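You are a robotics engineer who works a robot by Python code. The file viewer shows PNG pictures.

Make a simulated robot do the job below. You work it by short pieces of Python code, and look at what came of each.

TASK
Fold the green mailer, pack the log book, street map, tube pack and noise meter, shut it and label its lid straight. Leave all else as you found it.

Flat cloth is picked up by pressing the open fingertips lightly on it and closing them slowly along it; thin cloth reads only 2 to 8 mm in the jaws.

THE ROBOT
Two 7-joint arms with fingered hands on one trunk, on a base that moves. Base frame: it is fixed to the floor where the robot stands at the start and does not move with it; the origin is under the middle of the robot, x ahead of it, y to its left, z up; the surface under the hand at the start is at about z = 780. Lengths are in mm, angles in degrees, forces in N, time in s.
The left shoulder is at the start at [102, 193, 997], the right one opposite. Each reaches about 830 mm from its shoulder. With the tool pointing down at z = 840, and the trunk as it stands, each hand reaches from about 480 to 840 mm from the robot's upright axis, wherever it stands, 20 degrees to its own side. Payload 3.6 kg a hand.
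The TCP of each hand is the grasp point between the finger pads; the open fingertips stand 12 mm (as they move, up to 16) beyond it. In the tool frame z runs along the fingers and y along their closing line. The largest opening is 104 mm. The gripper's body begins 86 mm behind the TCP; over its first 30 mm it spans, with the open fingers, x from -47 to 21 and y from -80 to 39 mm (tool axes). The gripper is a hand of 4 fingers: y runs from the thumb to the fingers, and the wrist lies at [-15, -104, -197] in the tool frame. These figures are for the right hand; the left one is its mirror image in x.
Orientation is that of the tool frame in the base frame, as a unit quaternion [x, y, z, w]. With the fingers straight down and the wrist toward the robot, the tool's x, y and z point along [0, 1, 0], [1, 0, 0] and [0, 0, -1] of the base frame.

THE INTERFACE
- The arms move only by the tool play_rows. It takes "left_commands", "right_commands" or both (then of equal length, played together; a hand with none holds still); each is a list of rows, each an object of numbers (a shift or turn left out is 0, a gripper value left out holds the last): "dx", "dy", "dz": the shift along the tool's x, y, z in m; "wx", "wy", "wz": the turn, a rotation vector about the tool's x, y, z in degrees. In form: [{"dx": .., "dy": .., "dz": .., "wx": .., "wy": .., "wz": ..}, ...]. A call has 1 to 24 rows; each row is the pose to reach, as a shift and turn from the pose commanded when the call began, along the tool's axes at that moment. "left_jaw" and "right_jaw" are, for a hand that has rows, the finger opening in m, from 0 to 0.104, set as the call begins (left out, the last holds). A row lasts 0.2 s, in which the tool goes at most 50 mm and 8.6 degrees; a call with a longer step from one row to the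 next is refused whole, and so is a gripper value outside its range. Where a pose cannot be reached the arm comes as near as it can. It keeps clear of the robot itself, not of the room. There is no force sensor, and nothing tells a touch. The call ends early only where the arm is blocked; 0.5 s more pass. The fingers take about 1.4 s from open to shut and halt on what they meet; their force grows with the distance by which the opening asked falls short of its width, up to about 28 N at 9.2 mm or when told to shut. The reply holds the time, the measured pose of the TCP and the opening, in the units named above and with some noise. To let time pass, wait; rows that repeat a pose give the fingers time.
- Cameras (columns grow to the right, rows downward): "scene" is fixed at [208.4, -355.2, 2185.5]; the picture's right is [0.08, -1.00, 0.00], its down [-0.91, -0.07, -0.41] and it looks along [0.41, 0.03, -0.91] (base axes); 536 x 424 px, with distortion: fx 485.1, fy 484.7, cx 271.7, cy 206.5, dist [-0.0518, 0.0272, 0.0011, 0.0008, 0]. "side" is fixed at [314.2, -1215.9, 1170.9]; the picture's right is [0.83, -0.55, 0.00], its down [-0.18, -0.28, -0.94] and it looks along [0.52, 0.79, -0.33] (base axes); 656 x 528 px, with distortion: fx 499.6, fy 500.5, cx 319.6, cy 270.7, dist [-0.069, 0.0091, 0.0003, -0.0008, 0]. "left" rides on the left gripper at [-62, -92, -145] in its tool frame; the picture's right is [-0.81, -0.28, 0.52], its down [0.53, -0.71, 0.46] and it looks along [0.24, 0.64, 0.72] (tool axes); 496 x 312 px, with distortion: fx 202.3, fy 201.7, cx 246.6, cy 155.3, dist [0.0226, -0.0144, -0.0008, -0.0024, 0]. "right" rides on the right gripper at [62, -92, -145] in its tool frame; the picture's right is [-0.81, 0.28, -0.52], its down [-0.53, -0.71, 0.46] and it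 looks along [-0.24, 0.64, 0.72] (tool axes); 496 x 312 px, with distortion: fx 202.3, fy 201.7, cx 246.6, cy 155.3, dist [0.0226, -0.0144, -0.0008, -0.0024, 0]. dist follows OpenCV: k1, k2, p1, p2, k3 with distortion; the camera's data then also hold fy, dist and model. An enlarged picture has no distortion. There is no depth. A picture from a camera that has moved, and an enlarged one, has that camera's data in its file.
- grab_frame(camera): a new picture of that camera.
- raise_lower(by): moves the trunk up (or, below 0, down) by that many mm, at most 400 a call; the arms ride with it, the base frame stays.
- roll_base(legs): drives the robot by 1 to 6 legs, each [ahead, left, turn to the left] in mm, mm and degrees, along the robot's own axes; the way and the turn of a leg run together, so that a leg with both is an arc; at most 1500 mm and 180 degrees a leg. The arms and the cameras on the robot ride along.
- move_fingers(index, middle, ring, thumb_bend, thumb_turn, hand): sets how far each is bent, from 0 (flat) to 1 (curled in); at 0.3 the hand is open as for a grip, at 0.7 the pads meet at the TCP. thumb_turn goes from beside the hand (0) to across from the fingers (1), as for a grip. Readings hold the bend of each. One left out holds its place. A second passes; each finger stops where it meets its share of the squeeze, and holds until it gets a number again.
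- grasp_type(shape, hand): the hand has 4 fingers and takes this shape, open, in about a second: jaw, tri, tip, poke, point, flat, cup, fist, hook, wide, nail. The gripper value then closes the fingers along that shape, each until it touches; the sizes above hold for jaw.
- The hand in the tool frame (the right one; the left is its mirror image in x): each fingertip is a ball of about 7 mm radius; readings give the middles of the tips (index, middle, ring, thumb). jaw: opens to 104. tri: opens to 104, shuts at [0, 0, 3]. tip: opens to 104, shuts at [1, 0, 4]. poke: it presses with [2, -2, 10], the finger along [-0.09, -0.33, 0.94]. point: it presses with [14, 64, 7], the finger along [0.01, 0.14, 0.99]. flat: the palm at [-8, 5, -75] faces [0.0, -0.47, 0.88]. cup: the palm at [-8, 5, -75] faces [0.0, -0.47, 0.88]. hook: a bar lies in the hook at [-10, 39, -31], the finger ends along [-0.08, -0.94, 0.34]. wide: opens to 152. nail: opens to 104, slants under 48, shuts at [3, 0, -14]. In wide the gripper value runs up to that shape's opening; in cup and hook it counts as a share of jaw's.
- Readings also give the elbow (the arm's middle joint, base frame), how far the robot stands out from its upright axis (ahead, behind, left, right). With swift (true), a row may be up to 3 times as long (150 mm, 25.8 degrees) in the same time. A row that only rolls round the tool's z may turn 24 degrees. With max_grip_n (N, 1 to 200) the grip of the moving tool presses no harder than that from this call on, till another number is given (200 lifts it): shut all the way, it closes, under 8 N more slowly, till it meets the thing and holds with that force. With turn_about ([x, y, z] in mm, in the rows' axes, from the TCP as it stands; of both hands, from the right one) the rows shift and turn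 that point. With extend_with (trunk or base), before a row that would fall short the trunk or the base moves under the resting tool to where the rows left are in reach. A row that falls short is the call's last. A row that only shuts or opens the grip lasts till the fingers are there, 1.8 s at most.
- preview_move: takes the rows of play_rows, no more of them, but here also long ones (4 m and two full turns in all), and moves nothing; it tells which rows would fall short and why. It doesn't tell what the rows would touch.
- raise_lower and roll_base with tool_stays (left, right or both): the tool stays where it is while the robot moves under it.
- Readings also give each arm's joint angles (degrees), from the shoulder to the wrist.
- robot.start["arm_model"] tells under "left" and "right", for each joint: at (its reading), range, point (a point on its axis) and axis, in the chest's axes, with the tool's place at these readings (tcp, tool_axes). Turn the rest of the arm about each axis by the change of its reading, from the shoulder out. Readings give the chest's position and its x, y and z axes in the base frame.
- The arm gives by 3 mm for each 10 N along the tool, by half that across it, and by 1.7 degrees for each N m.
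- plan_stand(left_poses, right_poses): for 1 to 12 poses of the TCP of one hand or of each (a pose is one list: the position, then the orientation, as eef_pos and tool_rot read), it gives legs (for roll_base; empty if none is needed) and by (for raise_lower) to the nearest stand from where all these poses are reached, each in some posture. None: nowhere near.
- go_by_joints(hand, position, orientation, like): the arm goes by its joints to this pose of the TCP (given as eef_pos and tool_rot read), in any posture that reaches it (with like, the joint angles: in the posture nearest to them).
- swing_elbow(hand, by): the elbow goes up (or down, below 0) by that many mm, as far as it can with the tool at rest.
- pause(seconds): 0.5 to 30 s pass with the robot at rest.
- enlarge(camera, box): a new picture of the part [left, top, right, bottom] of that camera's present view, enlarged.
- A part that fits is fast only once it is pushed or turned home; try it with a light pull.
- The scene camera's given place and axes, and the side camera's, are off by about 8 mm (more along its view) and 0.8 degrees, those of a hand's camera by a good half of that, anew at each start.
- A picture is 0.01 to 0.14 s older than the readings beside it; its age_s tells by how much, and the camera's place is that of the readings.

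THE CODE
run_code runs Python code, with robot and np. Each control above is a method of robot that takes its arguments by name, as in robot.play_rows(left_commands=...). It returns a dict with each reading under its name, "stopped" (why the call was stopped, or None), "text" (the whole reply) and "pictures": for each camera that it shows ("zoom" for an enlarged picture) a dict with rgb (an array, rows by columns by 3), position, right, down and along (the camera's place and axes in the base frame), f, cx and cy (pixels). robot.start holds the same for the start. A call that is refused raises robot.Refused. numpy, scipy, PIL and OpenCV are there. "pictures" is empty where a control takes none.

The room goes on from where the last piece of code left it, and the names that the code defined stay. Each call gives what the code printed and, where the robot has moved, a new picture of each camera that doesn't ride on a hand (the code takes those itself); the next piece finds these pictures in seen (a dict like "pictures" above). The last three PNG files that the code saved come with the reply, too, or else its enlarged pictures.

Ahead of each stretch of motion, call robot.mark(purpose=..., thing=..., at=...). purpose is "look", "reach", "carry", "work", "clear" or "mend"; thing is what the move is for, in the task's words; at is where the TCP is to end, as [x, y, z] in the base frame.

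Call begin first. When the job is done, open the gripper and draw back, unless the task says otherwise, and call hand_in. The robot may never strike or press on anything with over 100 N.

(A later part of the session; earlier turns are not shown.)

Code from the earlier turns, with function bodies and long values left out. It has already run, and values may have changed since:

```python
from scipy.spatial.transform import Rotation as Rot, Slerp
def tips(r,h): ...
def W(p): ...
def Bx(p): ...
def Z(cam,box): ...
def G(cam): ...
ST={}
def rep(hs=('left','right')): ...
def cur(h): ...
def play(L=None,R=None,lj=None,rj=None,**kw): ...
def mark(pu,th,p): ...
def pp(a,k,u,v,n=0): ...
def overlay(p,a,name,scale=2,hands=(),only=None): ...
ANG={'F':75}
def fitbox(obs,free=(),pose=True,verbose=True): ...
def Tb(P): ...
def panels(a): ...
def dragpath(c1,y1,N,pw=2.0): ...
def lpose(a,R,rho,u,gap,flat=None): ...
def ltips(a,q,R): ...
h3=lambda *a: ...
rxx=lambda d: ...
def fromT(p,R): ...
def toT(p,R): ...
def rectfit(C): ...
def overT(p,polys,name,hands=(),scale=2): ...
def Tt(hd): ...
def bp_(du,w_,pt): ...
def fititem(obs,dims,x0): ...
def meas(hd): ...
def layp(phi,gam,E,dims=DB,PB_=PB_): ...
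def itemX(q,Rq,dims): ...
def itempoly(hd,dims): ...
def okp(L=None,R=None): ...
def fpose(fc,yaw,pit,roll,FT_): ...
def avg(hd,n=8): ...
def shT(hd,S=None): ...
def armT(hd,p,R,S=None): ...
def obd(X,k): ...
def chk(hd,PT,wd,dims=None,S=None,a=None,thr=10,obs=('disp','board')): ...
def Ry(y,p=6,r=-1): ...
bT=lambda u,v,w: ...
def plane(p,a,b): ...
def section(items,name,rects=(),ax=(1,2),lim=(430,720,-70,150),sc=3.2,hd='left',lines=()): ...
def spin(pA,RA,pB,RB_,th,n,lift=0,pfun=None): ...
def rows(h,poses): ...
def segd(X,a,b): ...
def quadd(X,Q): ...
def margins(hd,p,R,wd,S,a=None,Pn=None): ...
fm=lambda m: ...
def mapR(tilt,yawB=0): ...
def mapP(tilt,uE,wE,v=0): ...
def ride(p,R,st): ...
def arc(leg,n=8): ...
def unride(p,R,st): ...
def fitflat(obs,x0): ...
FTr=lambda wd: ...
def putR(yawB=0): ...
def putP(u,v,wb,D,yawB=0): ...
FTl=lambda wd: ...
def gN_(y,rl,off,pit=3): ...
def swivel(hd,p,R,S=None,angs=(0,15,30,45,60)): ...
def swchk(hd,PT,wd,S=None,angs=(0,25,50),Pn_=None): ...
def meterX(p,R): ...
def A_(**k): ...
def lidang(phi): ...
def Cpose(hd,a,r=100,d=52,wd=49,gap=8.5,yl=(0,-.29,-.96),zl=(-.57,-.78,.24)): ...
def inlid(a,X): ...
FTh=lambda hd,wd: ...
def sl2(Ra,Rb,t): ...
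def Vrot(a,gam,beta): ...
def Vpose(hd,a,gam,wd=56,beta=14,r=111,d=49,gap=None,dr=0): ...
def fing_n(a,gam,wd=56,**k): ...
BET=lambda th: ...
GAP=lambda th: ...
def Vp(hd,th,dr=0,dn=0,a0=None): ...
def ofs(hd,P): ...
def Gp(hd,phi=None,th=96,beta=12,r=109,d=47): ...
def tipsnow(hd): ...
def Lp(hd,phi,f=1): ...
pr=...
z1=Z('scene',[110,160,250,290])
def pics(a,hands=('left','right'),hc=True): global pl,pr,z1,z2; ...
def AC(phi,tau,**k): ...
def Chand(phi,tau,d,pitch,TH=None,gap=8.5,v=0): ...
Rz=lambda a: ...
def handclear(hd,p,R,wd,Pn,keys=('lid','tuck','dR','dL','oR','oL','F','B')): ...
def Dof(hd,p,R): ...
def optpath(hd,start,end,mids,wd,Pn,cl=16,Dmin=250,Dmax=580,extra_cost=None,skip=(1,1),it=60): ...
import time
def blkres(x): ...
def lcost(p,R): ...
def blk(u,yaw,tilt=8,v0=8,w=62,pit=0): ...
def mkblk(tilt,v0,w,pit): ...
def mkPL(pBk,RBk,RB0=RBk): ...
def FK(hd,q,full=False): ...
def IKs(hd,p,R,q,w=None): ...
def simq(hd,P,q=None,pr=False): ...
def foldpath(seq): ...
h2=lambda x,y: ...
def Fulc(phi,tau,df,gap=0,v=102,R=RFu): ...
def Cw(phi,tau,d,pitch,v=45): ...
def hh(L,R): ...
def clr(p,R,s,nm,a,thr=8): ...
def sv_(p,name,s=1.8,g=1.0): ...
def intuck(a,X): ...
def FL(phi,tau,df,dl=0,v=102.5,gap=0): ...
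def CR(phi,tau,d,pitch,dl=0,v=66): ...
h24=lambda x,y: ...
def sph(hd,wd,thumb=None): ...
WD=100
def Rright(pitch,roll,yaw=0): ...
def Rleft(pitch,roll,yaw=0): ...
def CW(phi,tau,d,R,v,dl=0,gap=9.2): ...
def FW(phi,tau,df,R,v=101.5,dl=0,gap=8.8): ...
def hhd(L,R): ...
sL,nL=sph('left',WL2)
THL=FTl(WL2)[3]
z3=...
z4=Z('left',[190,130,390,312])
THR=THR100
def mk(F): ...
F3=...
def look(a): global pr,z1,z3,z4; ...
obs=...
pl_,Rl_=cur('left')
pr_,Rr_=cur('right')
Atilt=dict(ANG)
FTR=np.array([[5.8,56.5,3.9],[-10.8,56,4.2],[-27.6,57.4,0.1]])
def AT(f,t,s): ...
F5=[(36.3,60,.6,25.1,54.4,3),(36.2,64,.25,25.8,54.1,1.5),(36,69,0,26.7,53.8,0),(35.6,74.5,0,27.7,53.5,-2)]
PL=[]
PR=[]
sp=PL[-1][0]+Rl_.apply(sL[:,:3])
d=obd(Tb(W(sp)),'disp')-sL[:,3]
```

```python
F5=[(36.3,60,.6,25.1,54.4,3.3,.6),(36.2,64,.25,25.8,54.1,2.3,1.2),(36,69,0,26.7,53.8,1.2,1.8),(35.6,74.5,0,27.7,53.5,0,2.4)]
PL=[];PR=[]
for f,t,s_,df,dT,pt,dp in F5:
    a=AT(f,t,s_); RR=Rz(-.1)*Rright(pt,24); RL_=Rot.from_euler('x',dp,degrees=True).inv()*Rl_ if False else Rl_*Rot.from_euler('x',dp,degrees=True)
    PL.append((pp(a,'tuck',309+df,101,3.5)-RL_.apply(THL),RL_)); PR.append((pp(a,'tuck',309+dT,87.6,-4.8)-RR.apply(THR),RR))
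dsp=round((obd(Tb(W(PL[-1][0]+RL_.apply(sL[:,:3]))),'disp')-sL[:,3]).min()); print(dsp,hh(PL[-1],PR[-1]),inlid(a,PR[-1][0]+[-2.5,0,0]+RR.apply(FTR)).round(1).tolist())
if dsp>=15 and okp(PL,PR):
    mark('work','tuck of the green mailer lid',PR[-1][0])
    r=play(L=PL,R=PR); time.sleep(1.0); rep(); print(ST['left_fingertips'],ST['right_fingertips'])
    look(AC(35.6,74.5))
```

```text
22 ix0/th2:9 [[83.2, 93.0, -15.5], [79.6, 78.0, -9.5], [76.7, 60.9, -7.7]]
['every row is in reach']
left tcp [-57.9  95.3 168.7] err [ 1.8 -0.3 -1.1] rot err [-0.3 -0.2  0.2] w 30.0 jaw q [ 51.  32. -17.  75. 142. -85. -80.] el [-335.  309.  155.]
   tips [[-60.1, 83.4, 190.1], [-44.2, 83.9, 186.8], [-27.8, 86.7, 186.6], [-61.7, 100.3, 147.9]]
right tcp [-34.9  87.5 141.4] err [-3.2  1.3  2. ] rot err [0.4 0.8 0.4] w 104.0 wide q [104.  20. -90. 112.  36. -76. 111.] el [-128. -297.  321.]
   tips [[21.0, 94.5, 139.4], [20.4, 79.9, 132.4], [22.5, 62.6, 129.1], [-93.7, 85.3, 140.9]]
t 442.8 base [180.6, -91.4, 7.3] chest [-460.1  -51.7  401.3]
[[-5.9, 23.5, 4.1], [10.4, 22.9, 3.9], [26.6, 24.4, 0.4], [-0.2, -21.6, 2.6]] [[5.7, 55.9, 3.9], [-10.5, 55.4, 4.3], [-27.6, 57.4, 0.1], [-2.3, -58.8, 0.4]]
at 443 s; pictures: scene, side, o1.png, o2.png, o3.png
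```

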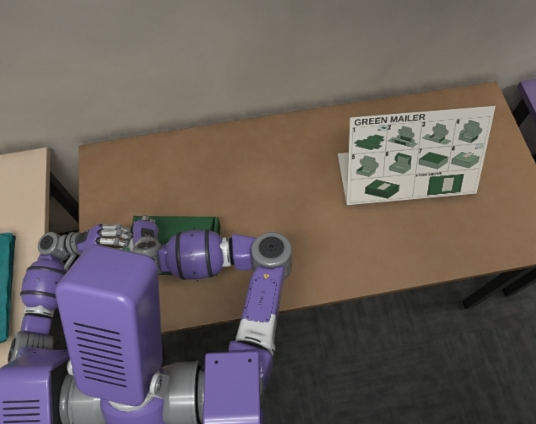

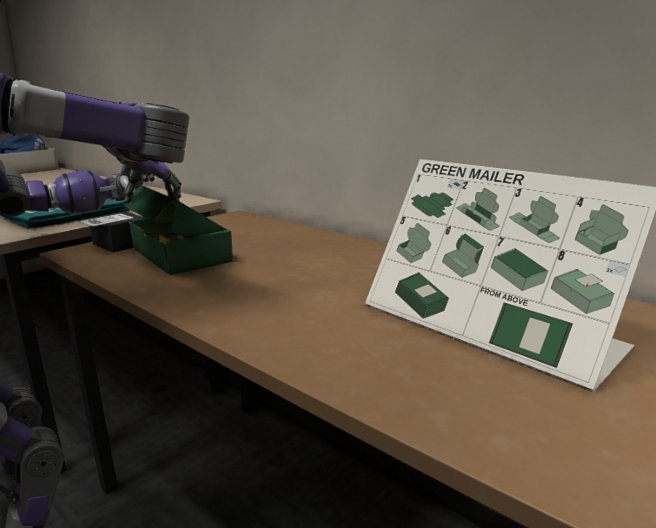

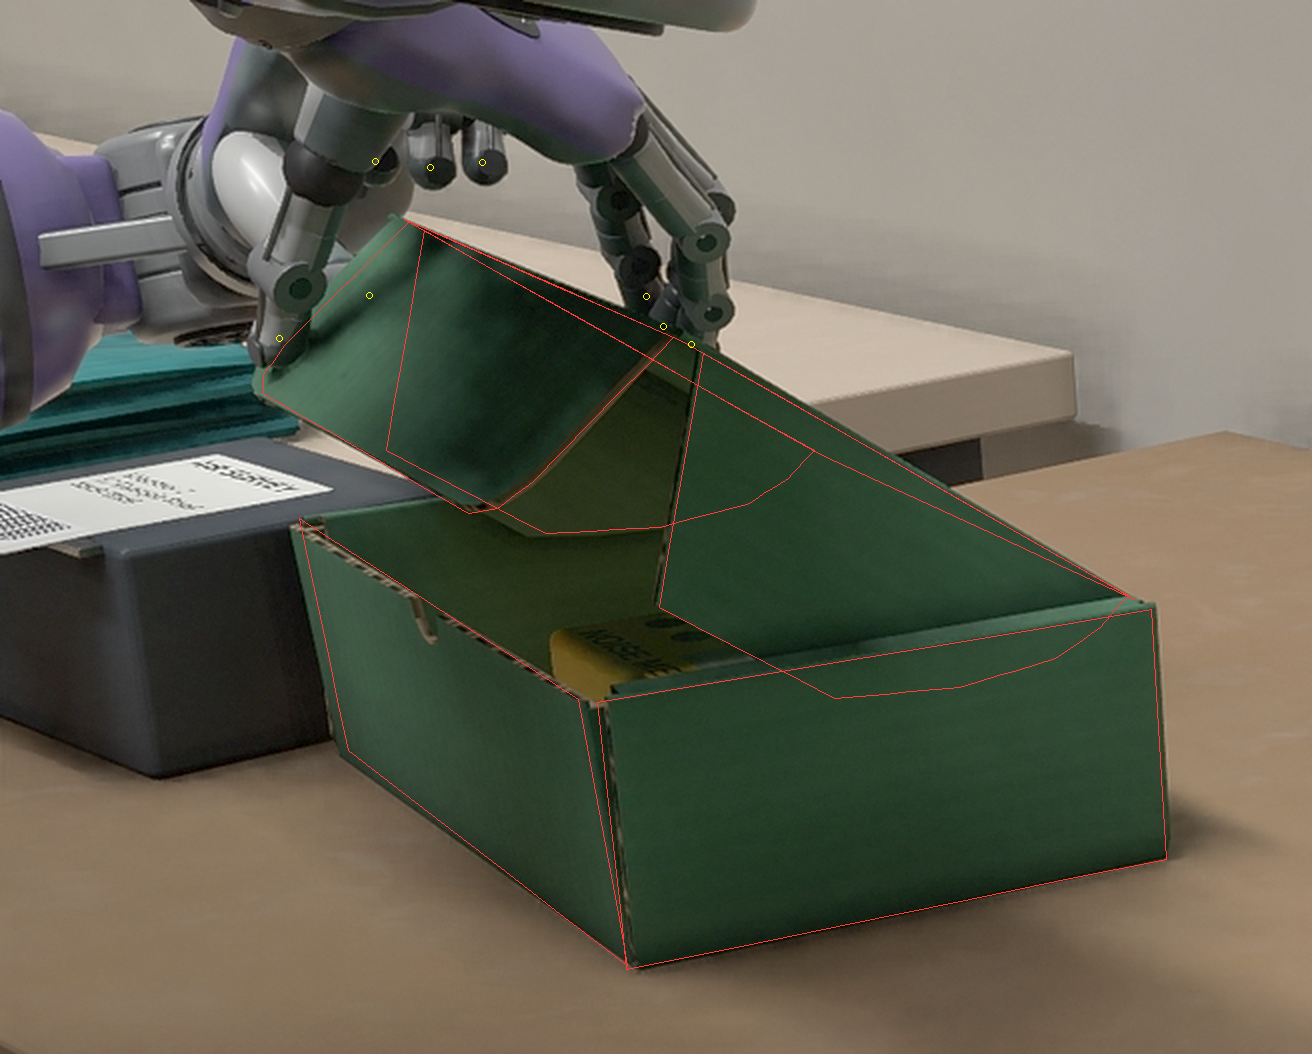

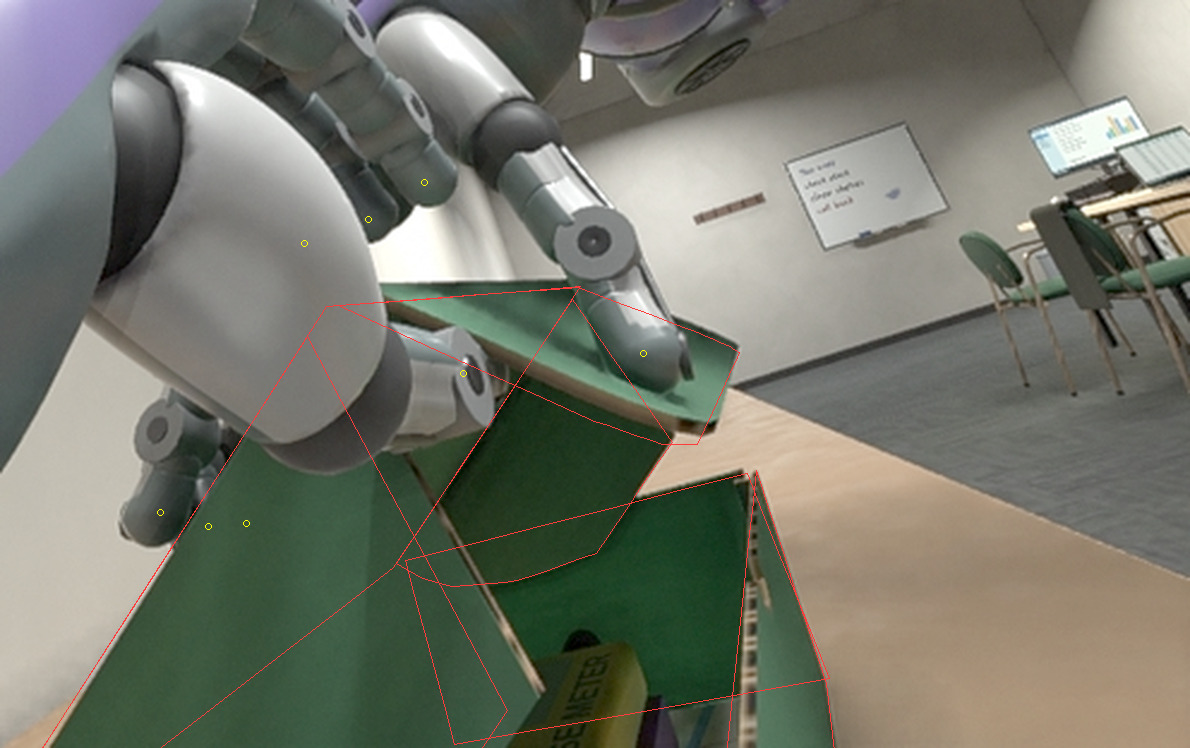

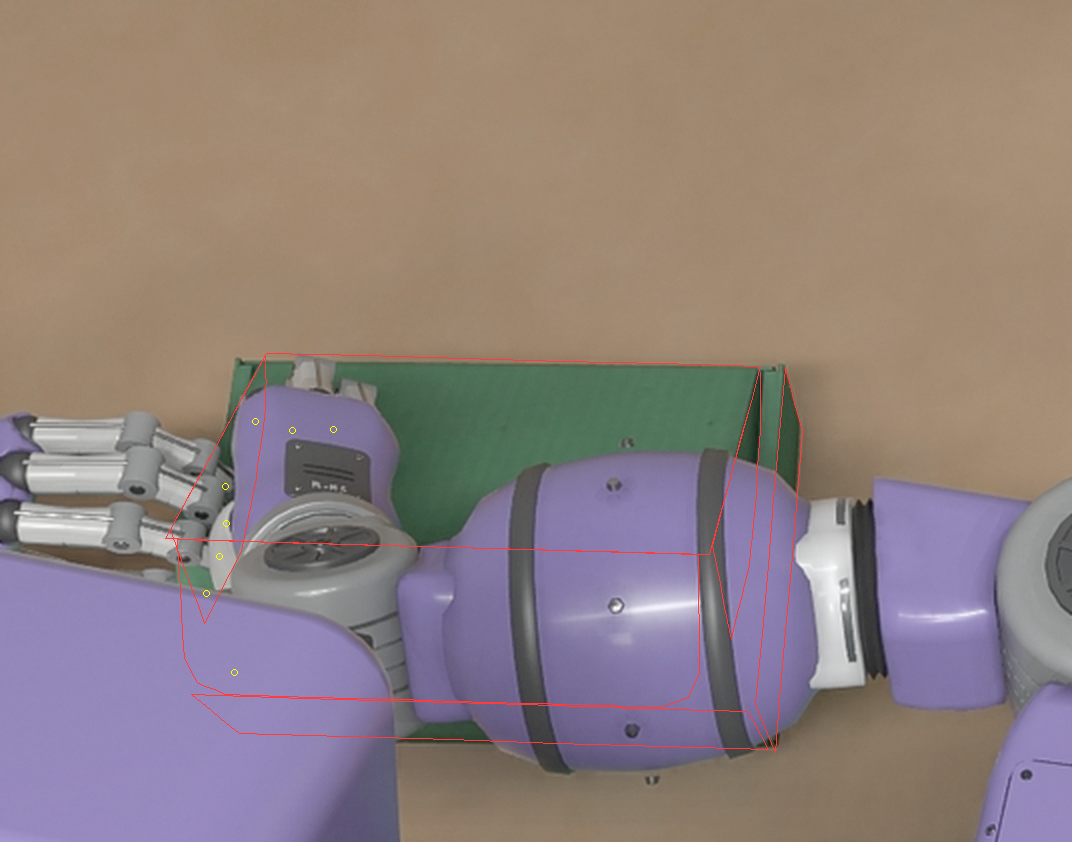

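```python
ANG.update(lid=lidang(35.7),tuck=74)
a=AC(35.6,74.5); pl_,Rl_=cur('left')
PL=[(pp(a,'tuck',309+df,v,n)-Rl_.apply(THL),Rl_) for df,v,n in[(28.5,101,7),(30.5,102,10),(33,104,12)]]
mark('clear','tuck of the green mailer lid',PL[-1][0])
r=play(L=PL); time.sleep(1.0); rep(); look(ANG)
```

```text
left tcp [-58.5  97.6 160.2] err [ 0.  -1.   0.4] rot err [-0.3 -0.2  0.2] w 31.4 jaw q [ 51.  31. -17.  73. 142. -86. -81.] el [-335.  304.  153.]
   tips [[-60.7, 85.7, 181.6], [-44.7, 86.2, 178.3], [-28.4, 89.0, 178.1], [-63.5, 102.7, 142.3]]
right tcp [-35.3  87.7 137.7] err [-3.6  1.5 -1.7] rot err [0.1 0.4 0.4] w 92.5 wide q [104.  20. -91. 112.  35. -76. 111.] el [-127. -300.  318.]
   tips [[20.6, 94.7, 136.1], [20.1, 80.1, 129.1], [22.2, 62.8, 125.9], [-92.9, 87.4, 136.9]]
t 443.9 base [180.5, -91.4, 7.3] chest [-460.5  -51.7  401.3]
at 444 s; pictures: scene, side, o1.png, o2.png, o3.png
```

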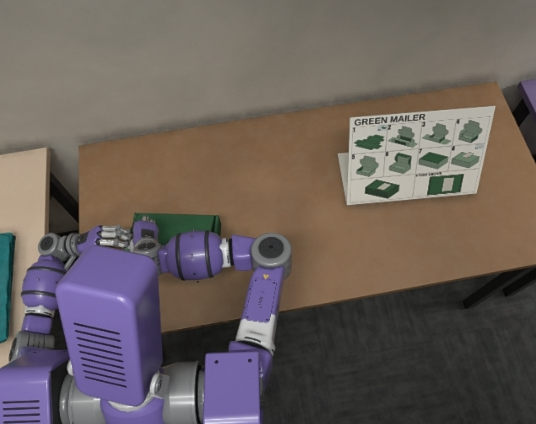

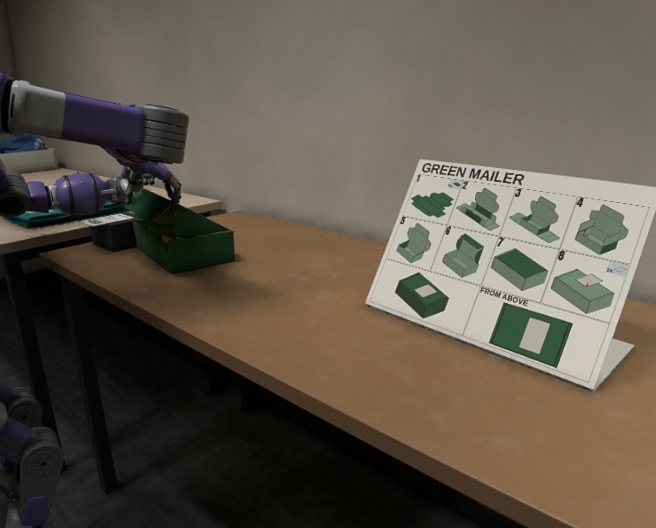

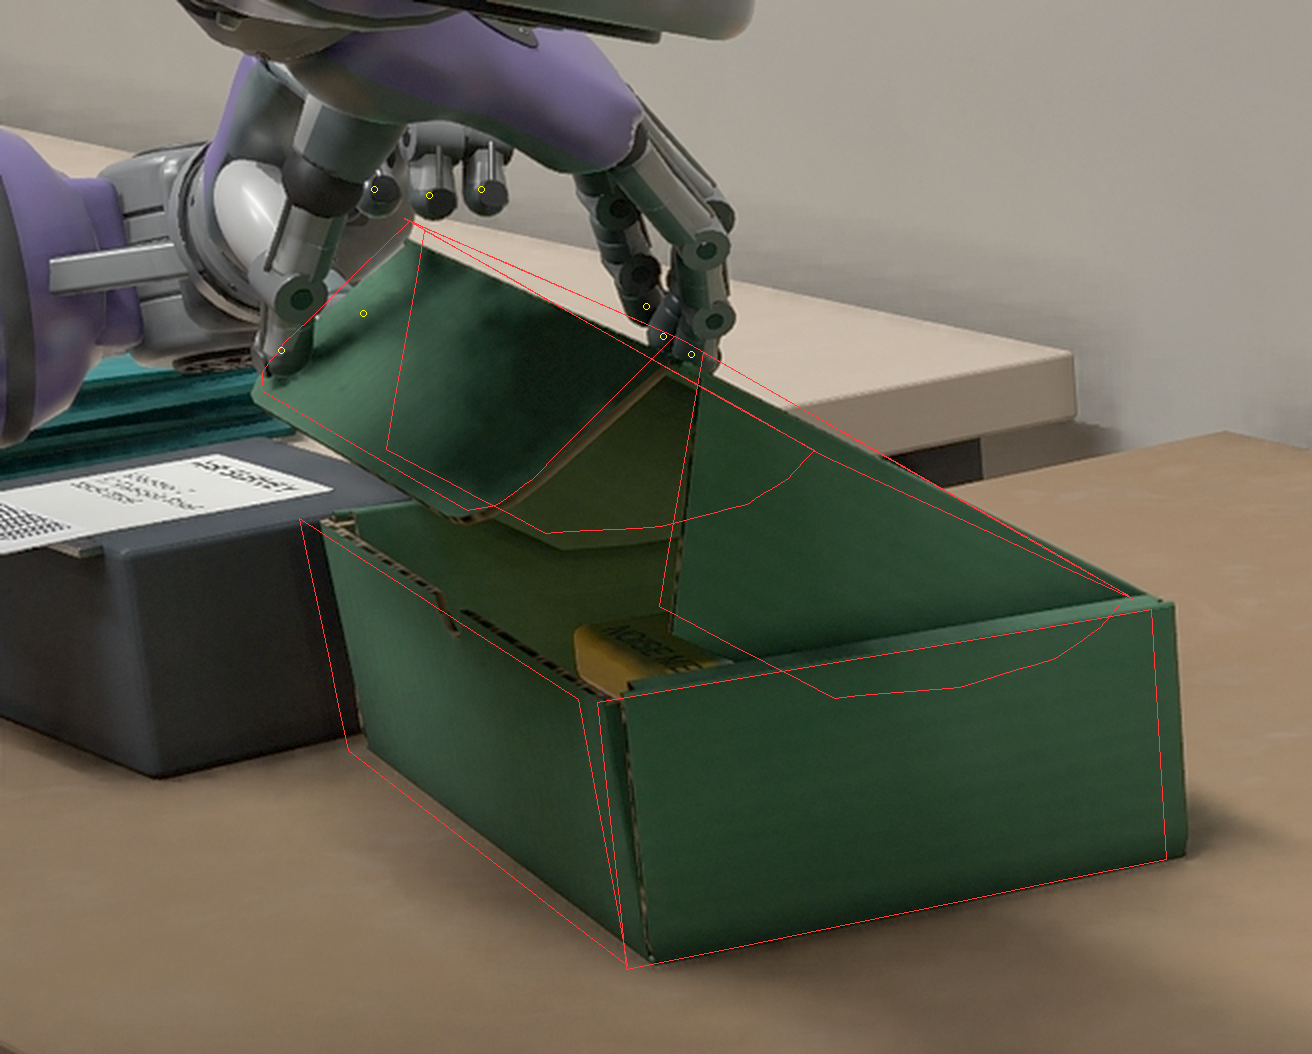

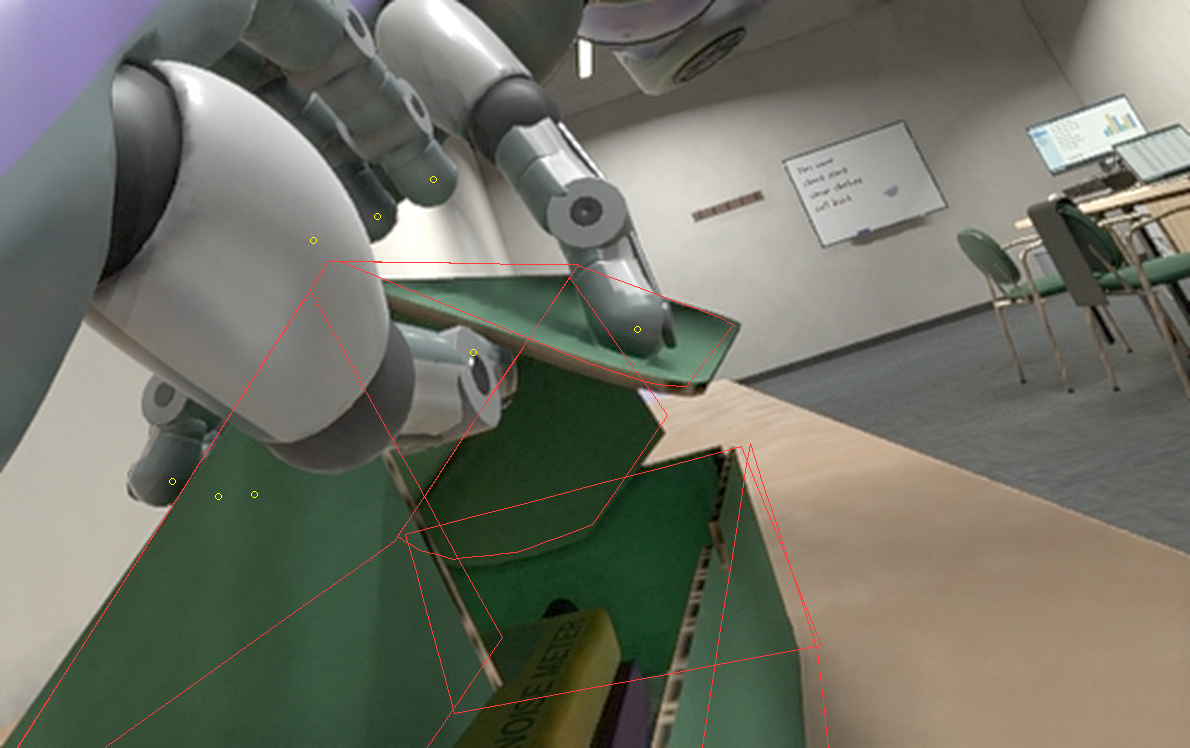

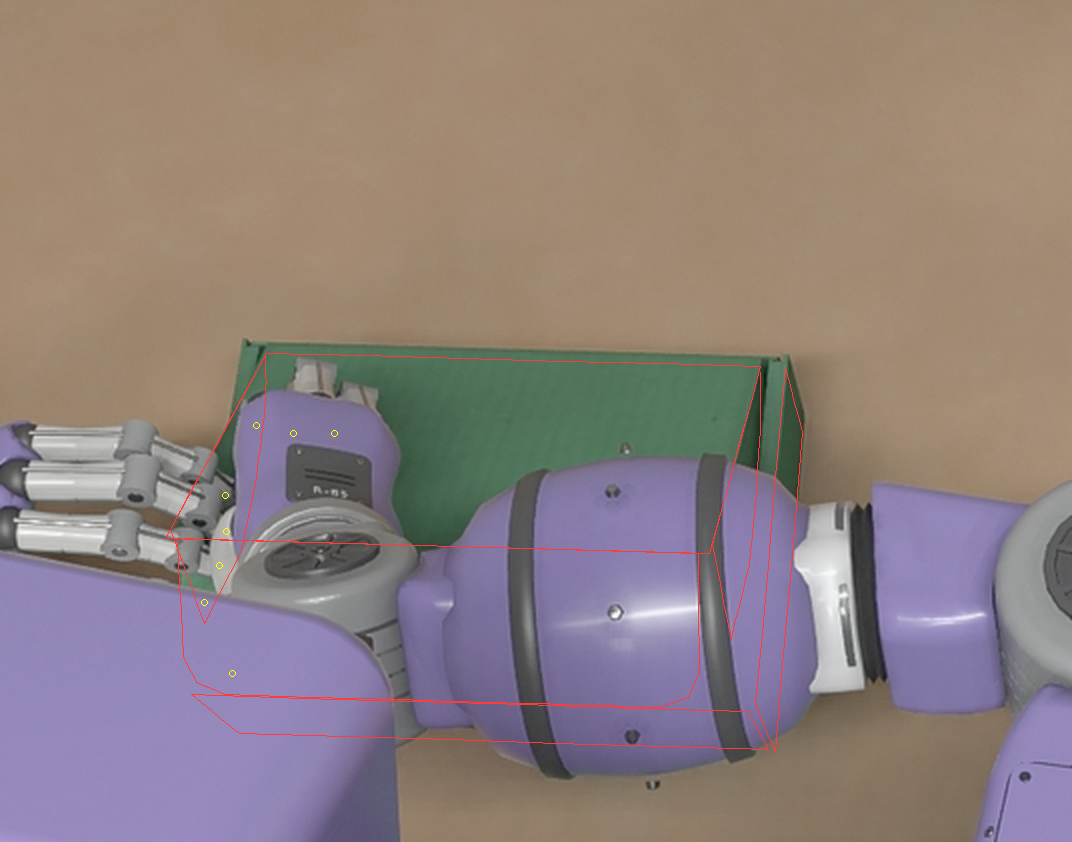

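```python
ANG.update(lid=lidang(32),tuck=66)
obs=[(z3,h2(655,962),'oR',-80.5,-126.5,-1.5),(z3,h2(1187,854),'oR',80.5,-126.5,-1.5),(z3,h2(1174,602),'oR',80.5,-201.5,-1.5),(z3,h2(624,699),'oR',-80.5,-201.5,-1.5),
(z3,h2(319,519),'F',-155,123.3,-1.5),(z3,h2(368,748),'F',-79,123.3,-1.5),(z3,h2(676,362),'lid',309,-115,-1),(z3,h2(409,239),'lid',309,115,-1.5),(z3,h2(253,399),'tuck',378,93,-1.5),(z3,h2(455,520),'tuck',378,-90,0),(z3,h2(672,631),'dR',282.5,-180,0),
(z1,h2(789,356),'oR',80.5,-201.5,-1.5),(z1,h2(244,339),'oL',80.5,201.5,-1.5),(z4,h24(664,434),'dR',282.5,-180,0),(z4,h24(733,448),'F',-155,-123.3,-1.5),(z4,h24(741,323),'tuck',378,-93,-1.5)]
fitbox(obs,free=('lid','tuck')); print('phi',180-ANG['B']-ANG['lid'],'tau',ANG['tuck'])
pl_,Rl_=cur('left'); pr_,Rr_=cur('right'); print('cmd',intuck(ANG,np.array([pl_+Rl_.apply(THL),pr_+Rr_.apply(THR)])).round(1))
print('now',intuck(ANG,np.array([np.mean([Bx(tipsnow(hd))[3] for _ in range(3)],axis=0) for hd in('left','right')])).round(1)); print(inlid(ANG,Bx(tips(ST,'right'))).round(1))
z5=Z('left',[215,190,335,270]); sv_(z5,'o1.png',2.4,.6); z6=Z('right',[170,170,300,260]); sv_(z6,'o2.png',2.4,.6); z7=Z('side',[150,175,200,215]); sv_(z7,'o3.png',1.6,.6)
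```

```text
box in table frame [151.3 226.8   0. ] yaw -12.25 {'F': 85.9, 'tilt': 0.0, 'B': 88.4, 'lid': 59.5, 'oL': 90.0, 'eBL': 90.0, 'rx': 0.0, 'ry': 0.0, 'dz': 0.0, 'eBR': 90.0, 'oR': 90.0, 'eFR': 92.0, 'eFL': 90.0, 'iR': 180.0, 'sR': 90.0, 'iL': 180.0, 'sL': 90.0, 'dR': 89.0, 'dL': 89.0, 'tuck': 64.8} res mm [-0.8  1.   0.7  0.4  0.2  1.3  0.1 -0.  -0.2 -1.  -0.6 -0.3  3.9  0.9  2.   0.2 -0.4 -0.9 -0.2 -0.3 -0.2 -0.4 -0.2 -0.4 -1.9  0.2  1.4  0.4  2.  -0.   0.9
  1.4]
phi 32.08058776378065 tau 64.82355771260403
cmd [[ 29.  103.1   7.7]
 [ 51.1  86.6  -6.7]]
now [[ 28.9 102.5   6.7]
 [ 51.2  84.7  -6.5]]
[[ 88.7  94.  -13.9]
 [ 85.4  79.3  -7.8]
 [ 81.9  62.   -6.2]
 [185.3  86.4  45.6]]
at 444 s; pictures: scene, side, o1.png, o2.png, o3.png
```

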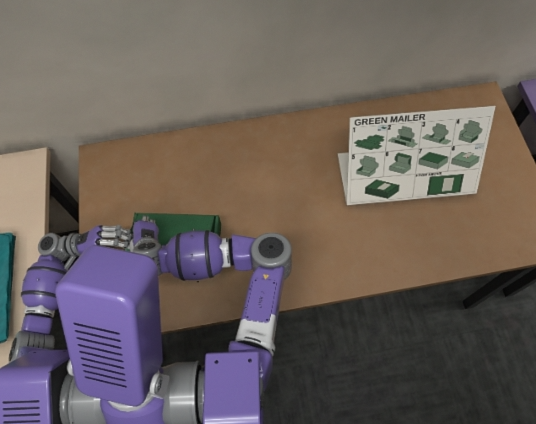

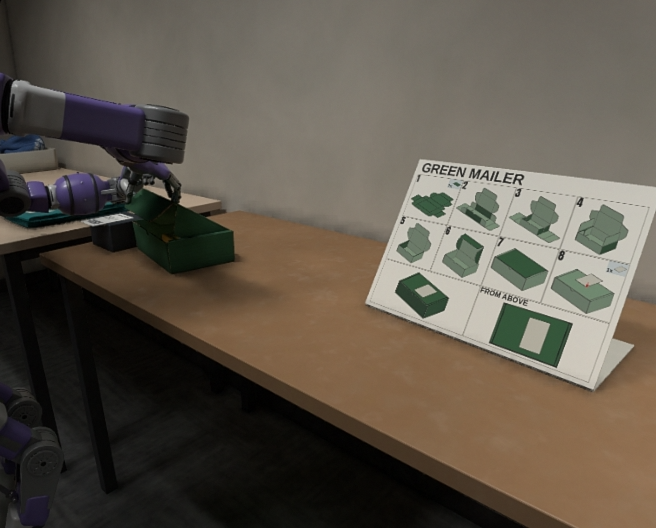

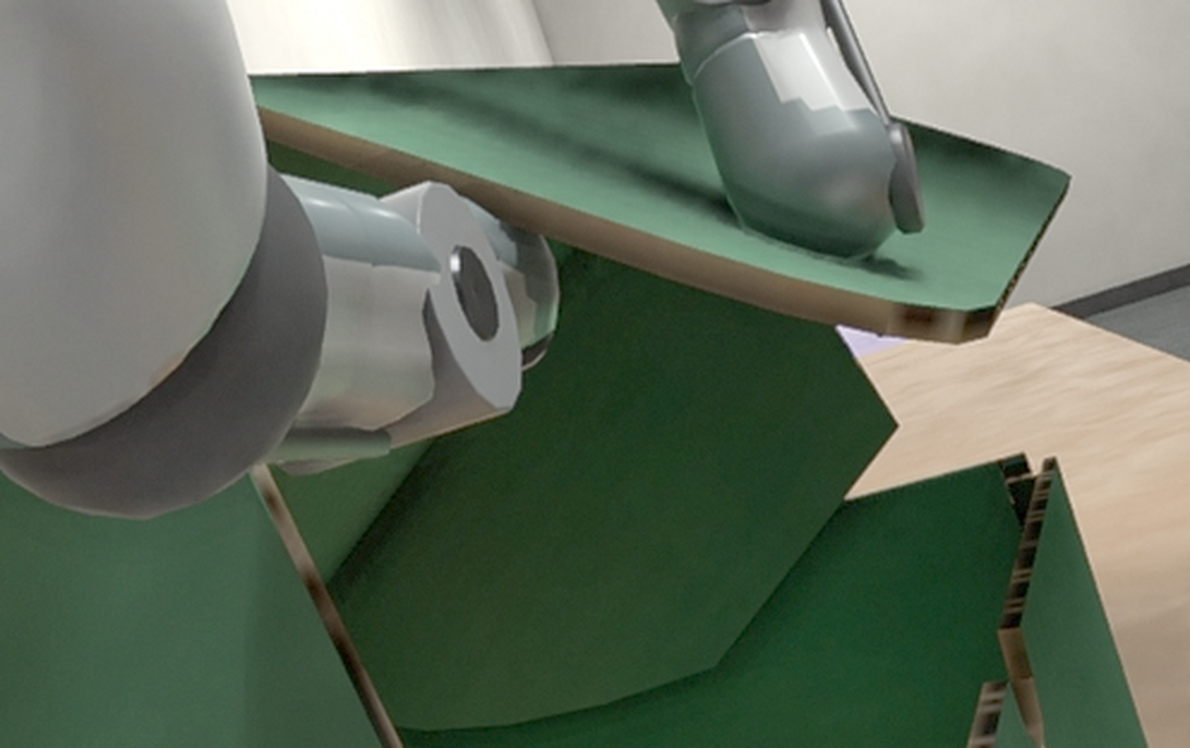

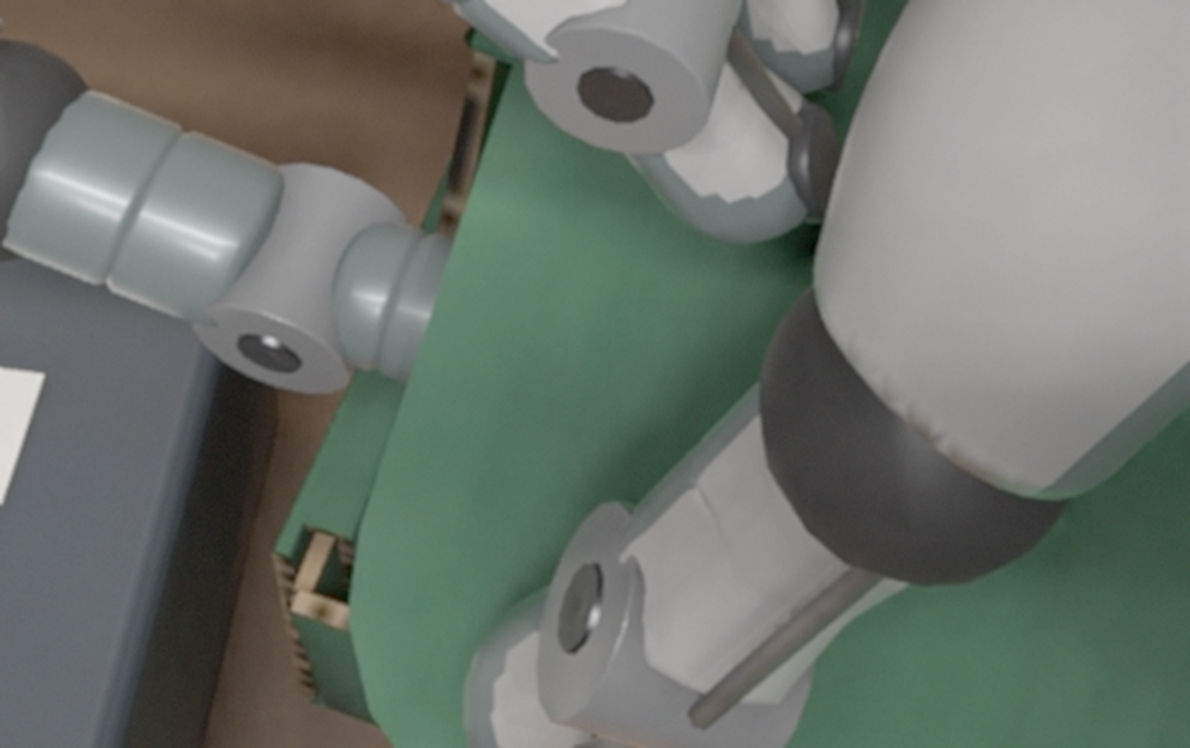

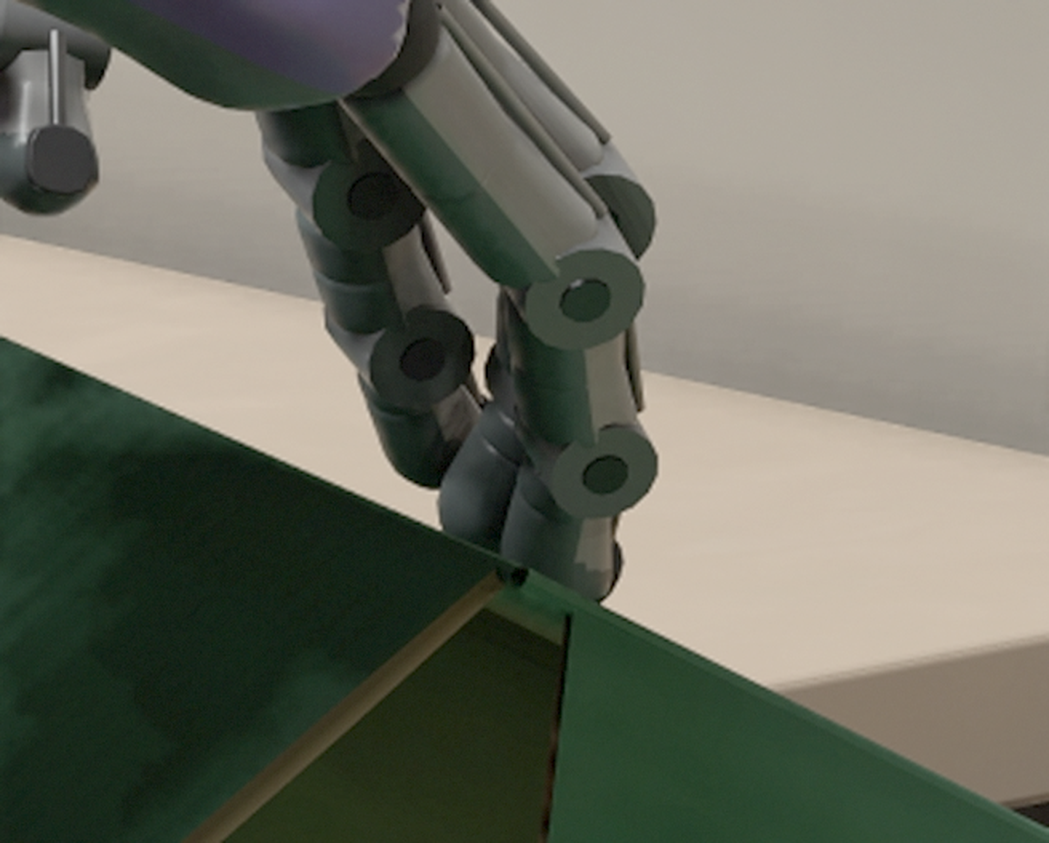

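```python
ANG.update(lid=lidang(32.1),tuck=65)
pr_,Rr_=cur('right'); c0=pr_+Rr_.apply(THR); m0=pp(ANG,'tuck',309+51,86,-8.8); offR=c0-m0; print(offR)
def RP(f,t,d,pt,roll=24,v=86,ex=0,gap=8.8):
    R=Rright(pt,roll); a=AC(f,t); en=panels(a)['tuck'][0][:3,2]; return pp(a,'tuck',309+d,v,-gap)+offR+en*ex-R.apply(THR),R
PR=[RP(32.8,61.5,51.5,1.5),RP(33.6,58,52,3),RP(34.3,55,52.5,4)]
print(pr_,[p.round(1) for p,R in PR],hh(cur('left'),PR[-1]))
if okp(R=PR):
    mark('work','tuck of the green mailer lid',PR[-1][0])
    r=play(R=PR); time.sleep(1.0); rep(); look(AC(34.3,55)); z5=Z('left',[215,190,335,270]); sv_(z5,'o2.png',2.4,.6)
```

```text
[ 0.9  0.6 -1.7]
[-38.9  85.3 139.4] [array([-39.8,  84.7, 145.7]), array([-40.3,  84.1, 152.4]), array([-40.6,  83.7, 158. ])] ix0/th1:15
['every row is in reach']
left tcp [-66.2  98.4 159.8] err [-0.4  0.7 -0. ] rot err [-0.2  0.1  0.3] w 32.2 jaw q [ 51.  31. -17.  73. 142. -86. -81.] el [-342.  303.  153.]
   tips [[-68.3, 86.4, 181.2], [-52.4, 86.9, 177.8], [-36.0, 89.8, 177.6], [-70.5, 103.6, 137.3]]
right tcp [-42.1  84.6 155.1] err [-1.5  0.9 -2.9] rot err [0.2 0.2 0. ] w 103.7 wide q [105.  19. -90. 116.  32. -80. 114.] el [-132. -298.  323.]
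   tips [[15.0, 89.4, 158.2], [14.9, 74.4, 150.1], [15.1, 57.8, 147.2], [-100.7, 88.4, 150.7]]
t 445.3 base [180.6, -91.4, 7.3] chest [-467.3  -53.3  401.3]
at 445 s; pictures: scene, side, o1.png, o3.png, o2.png
```

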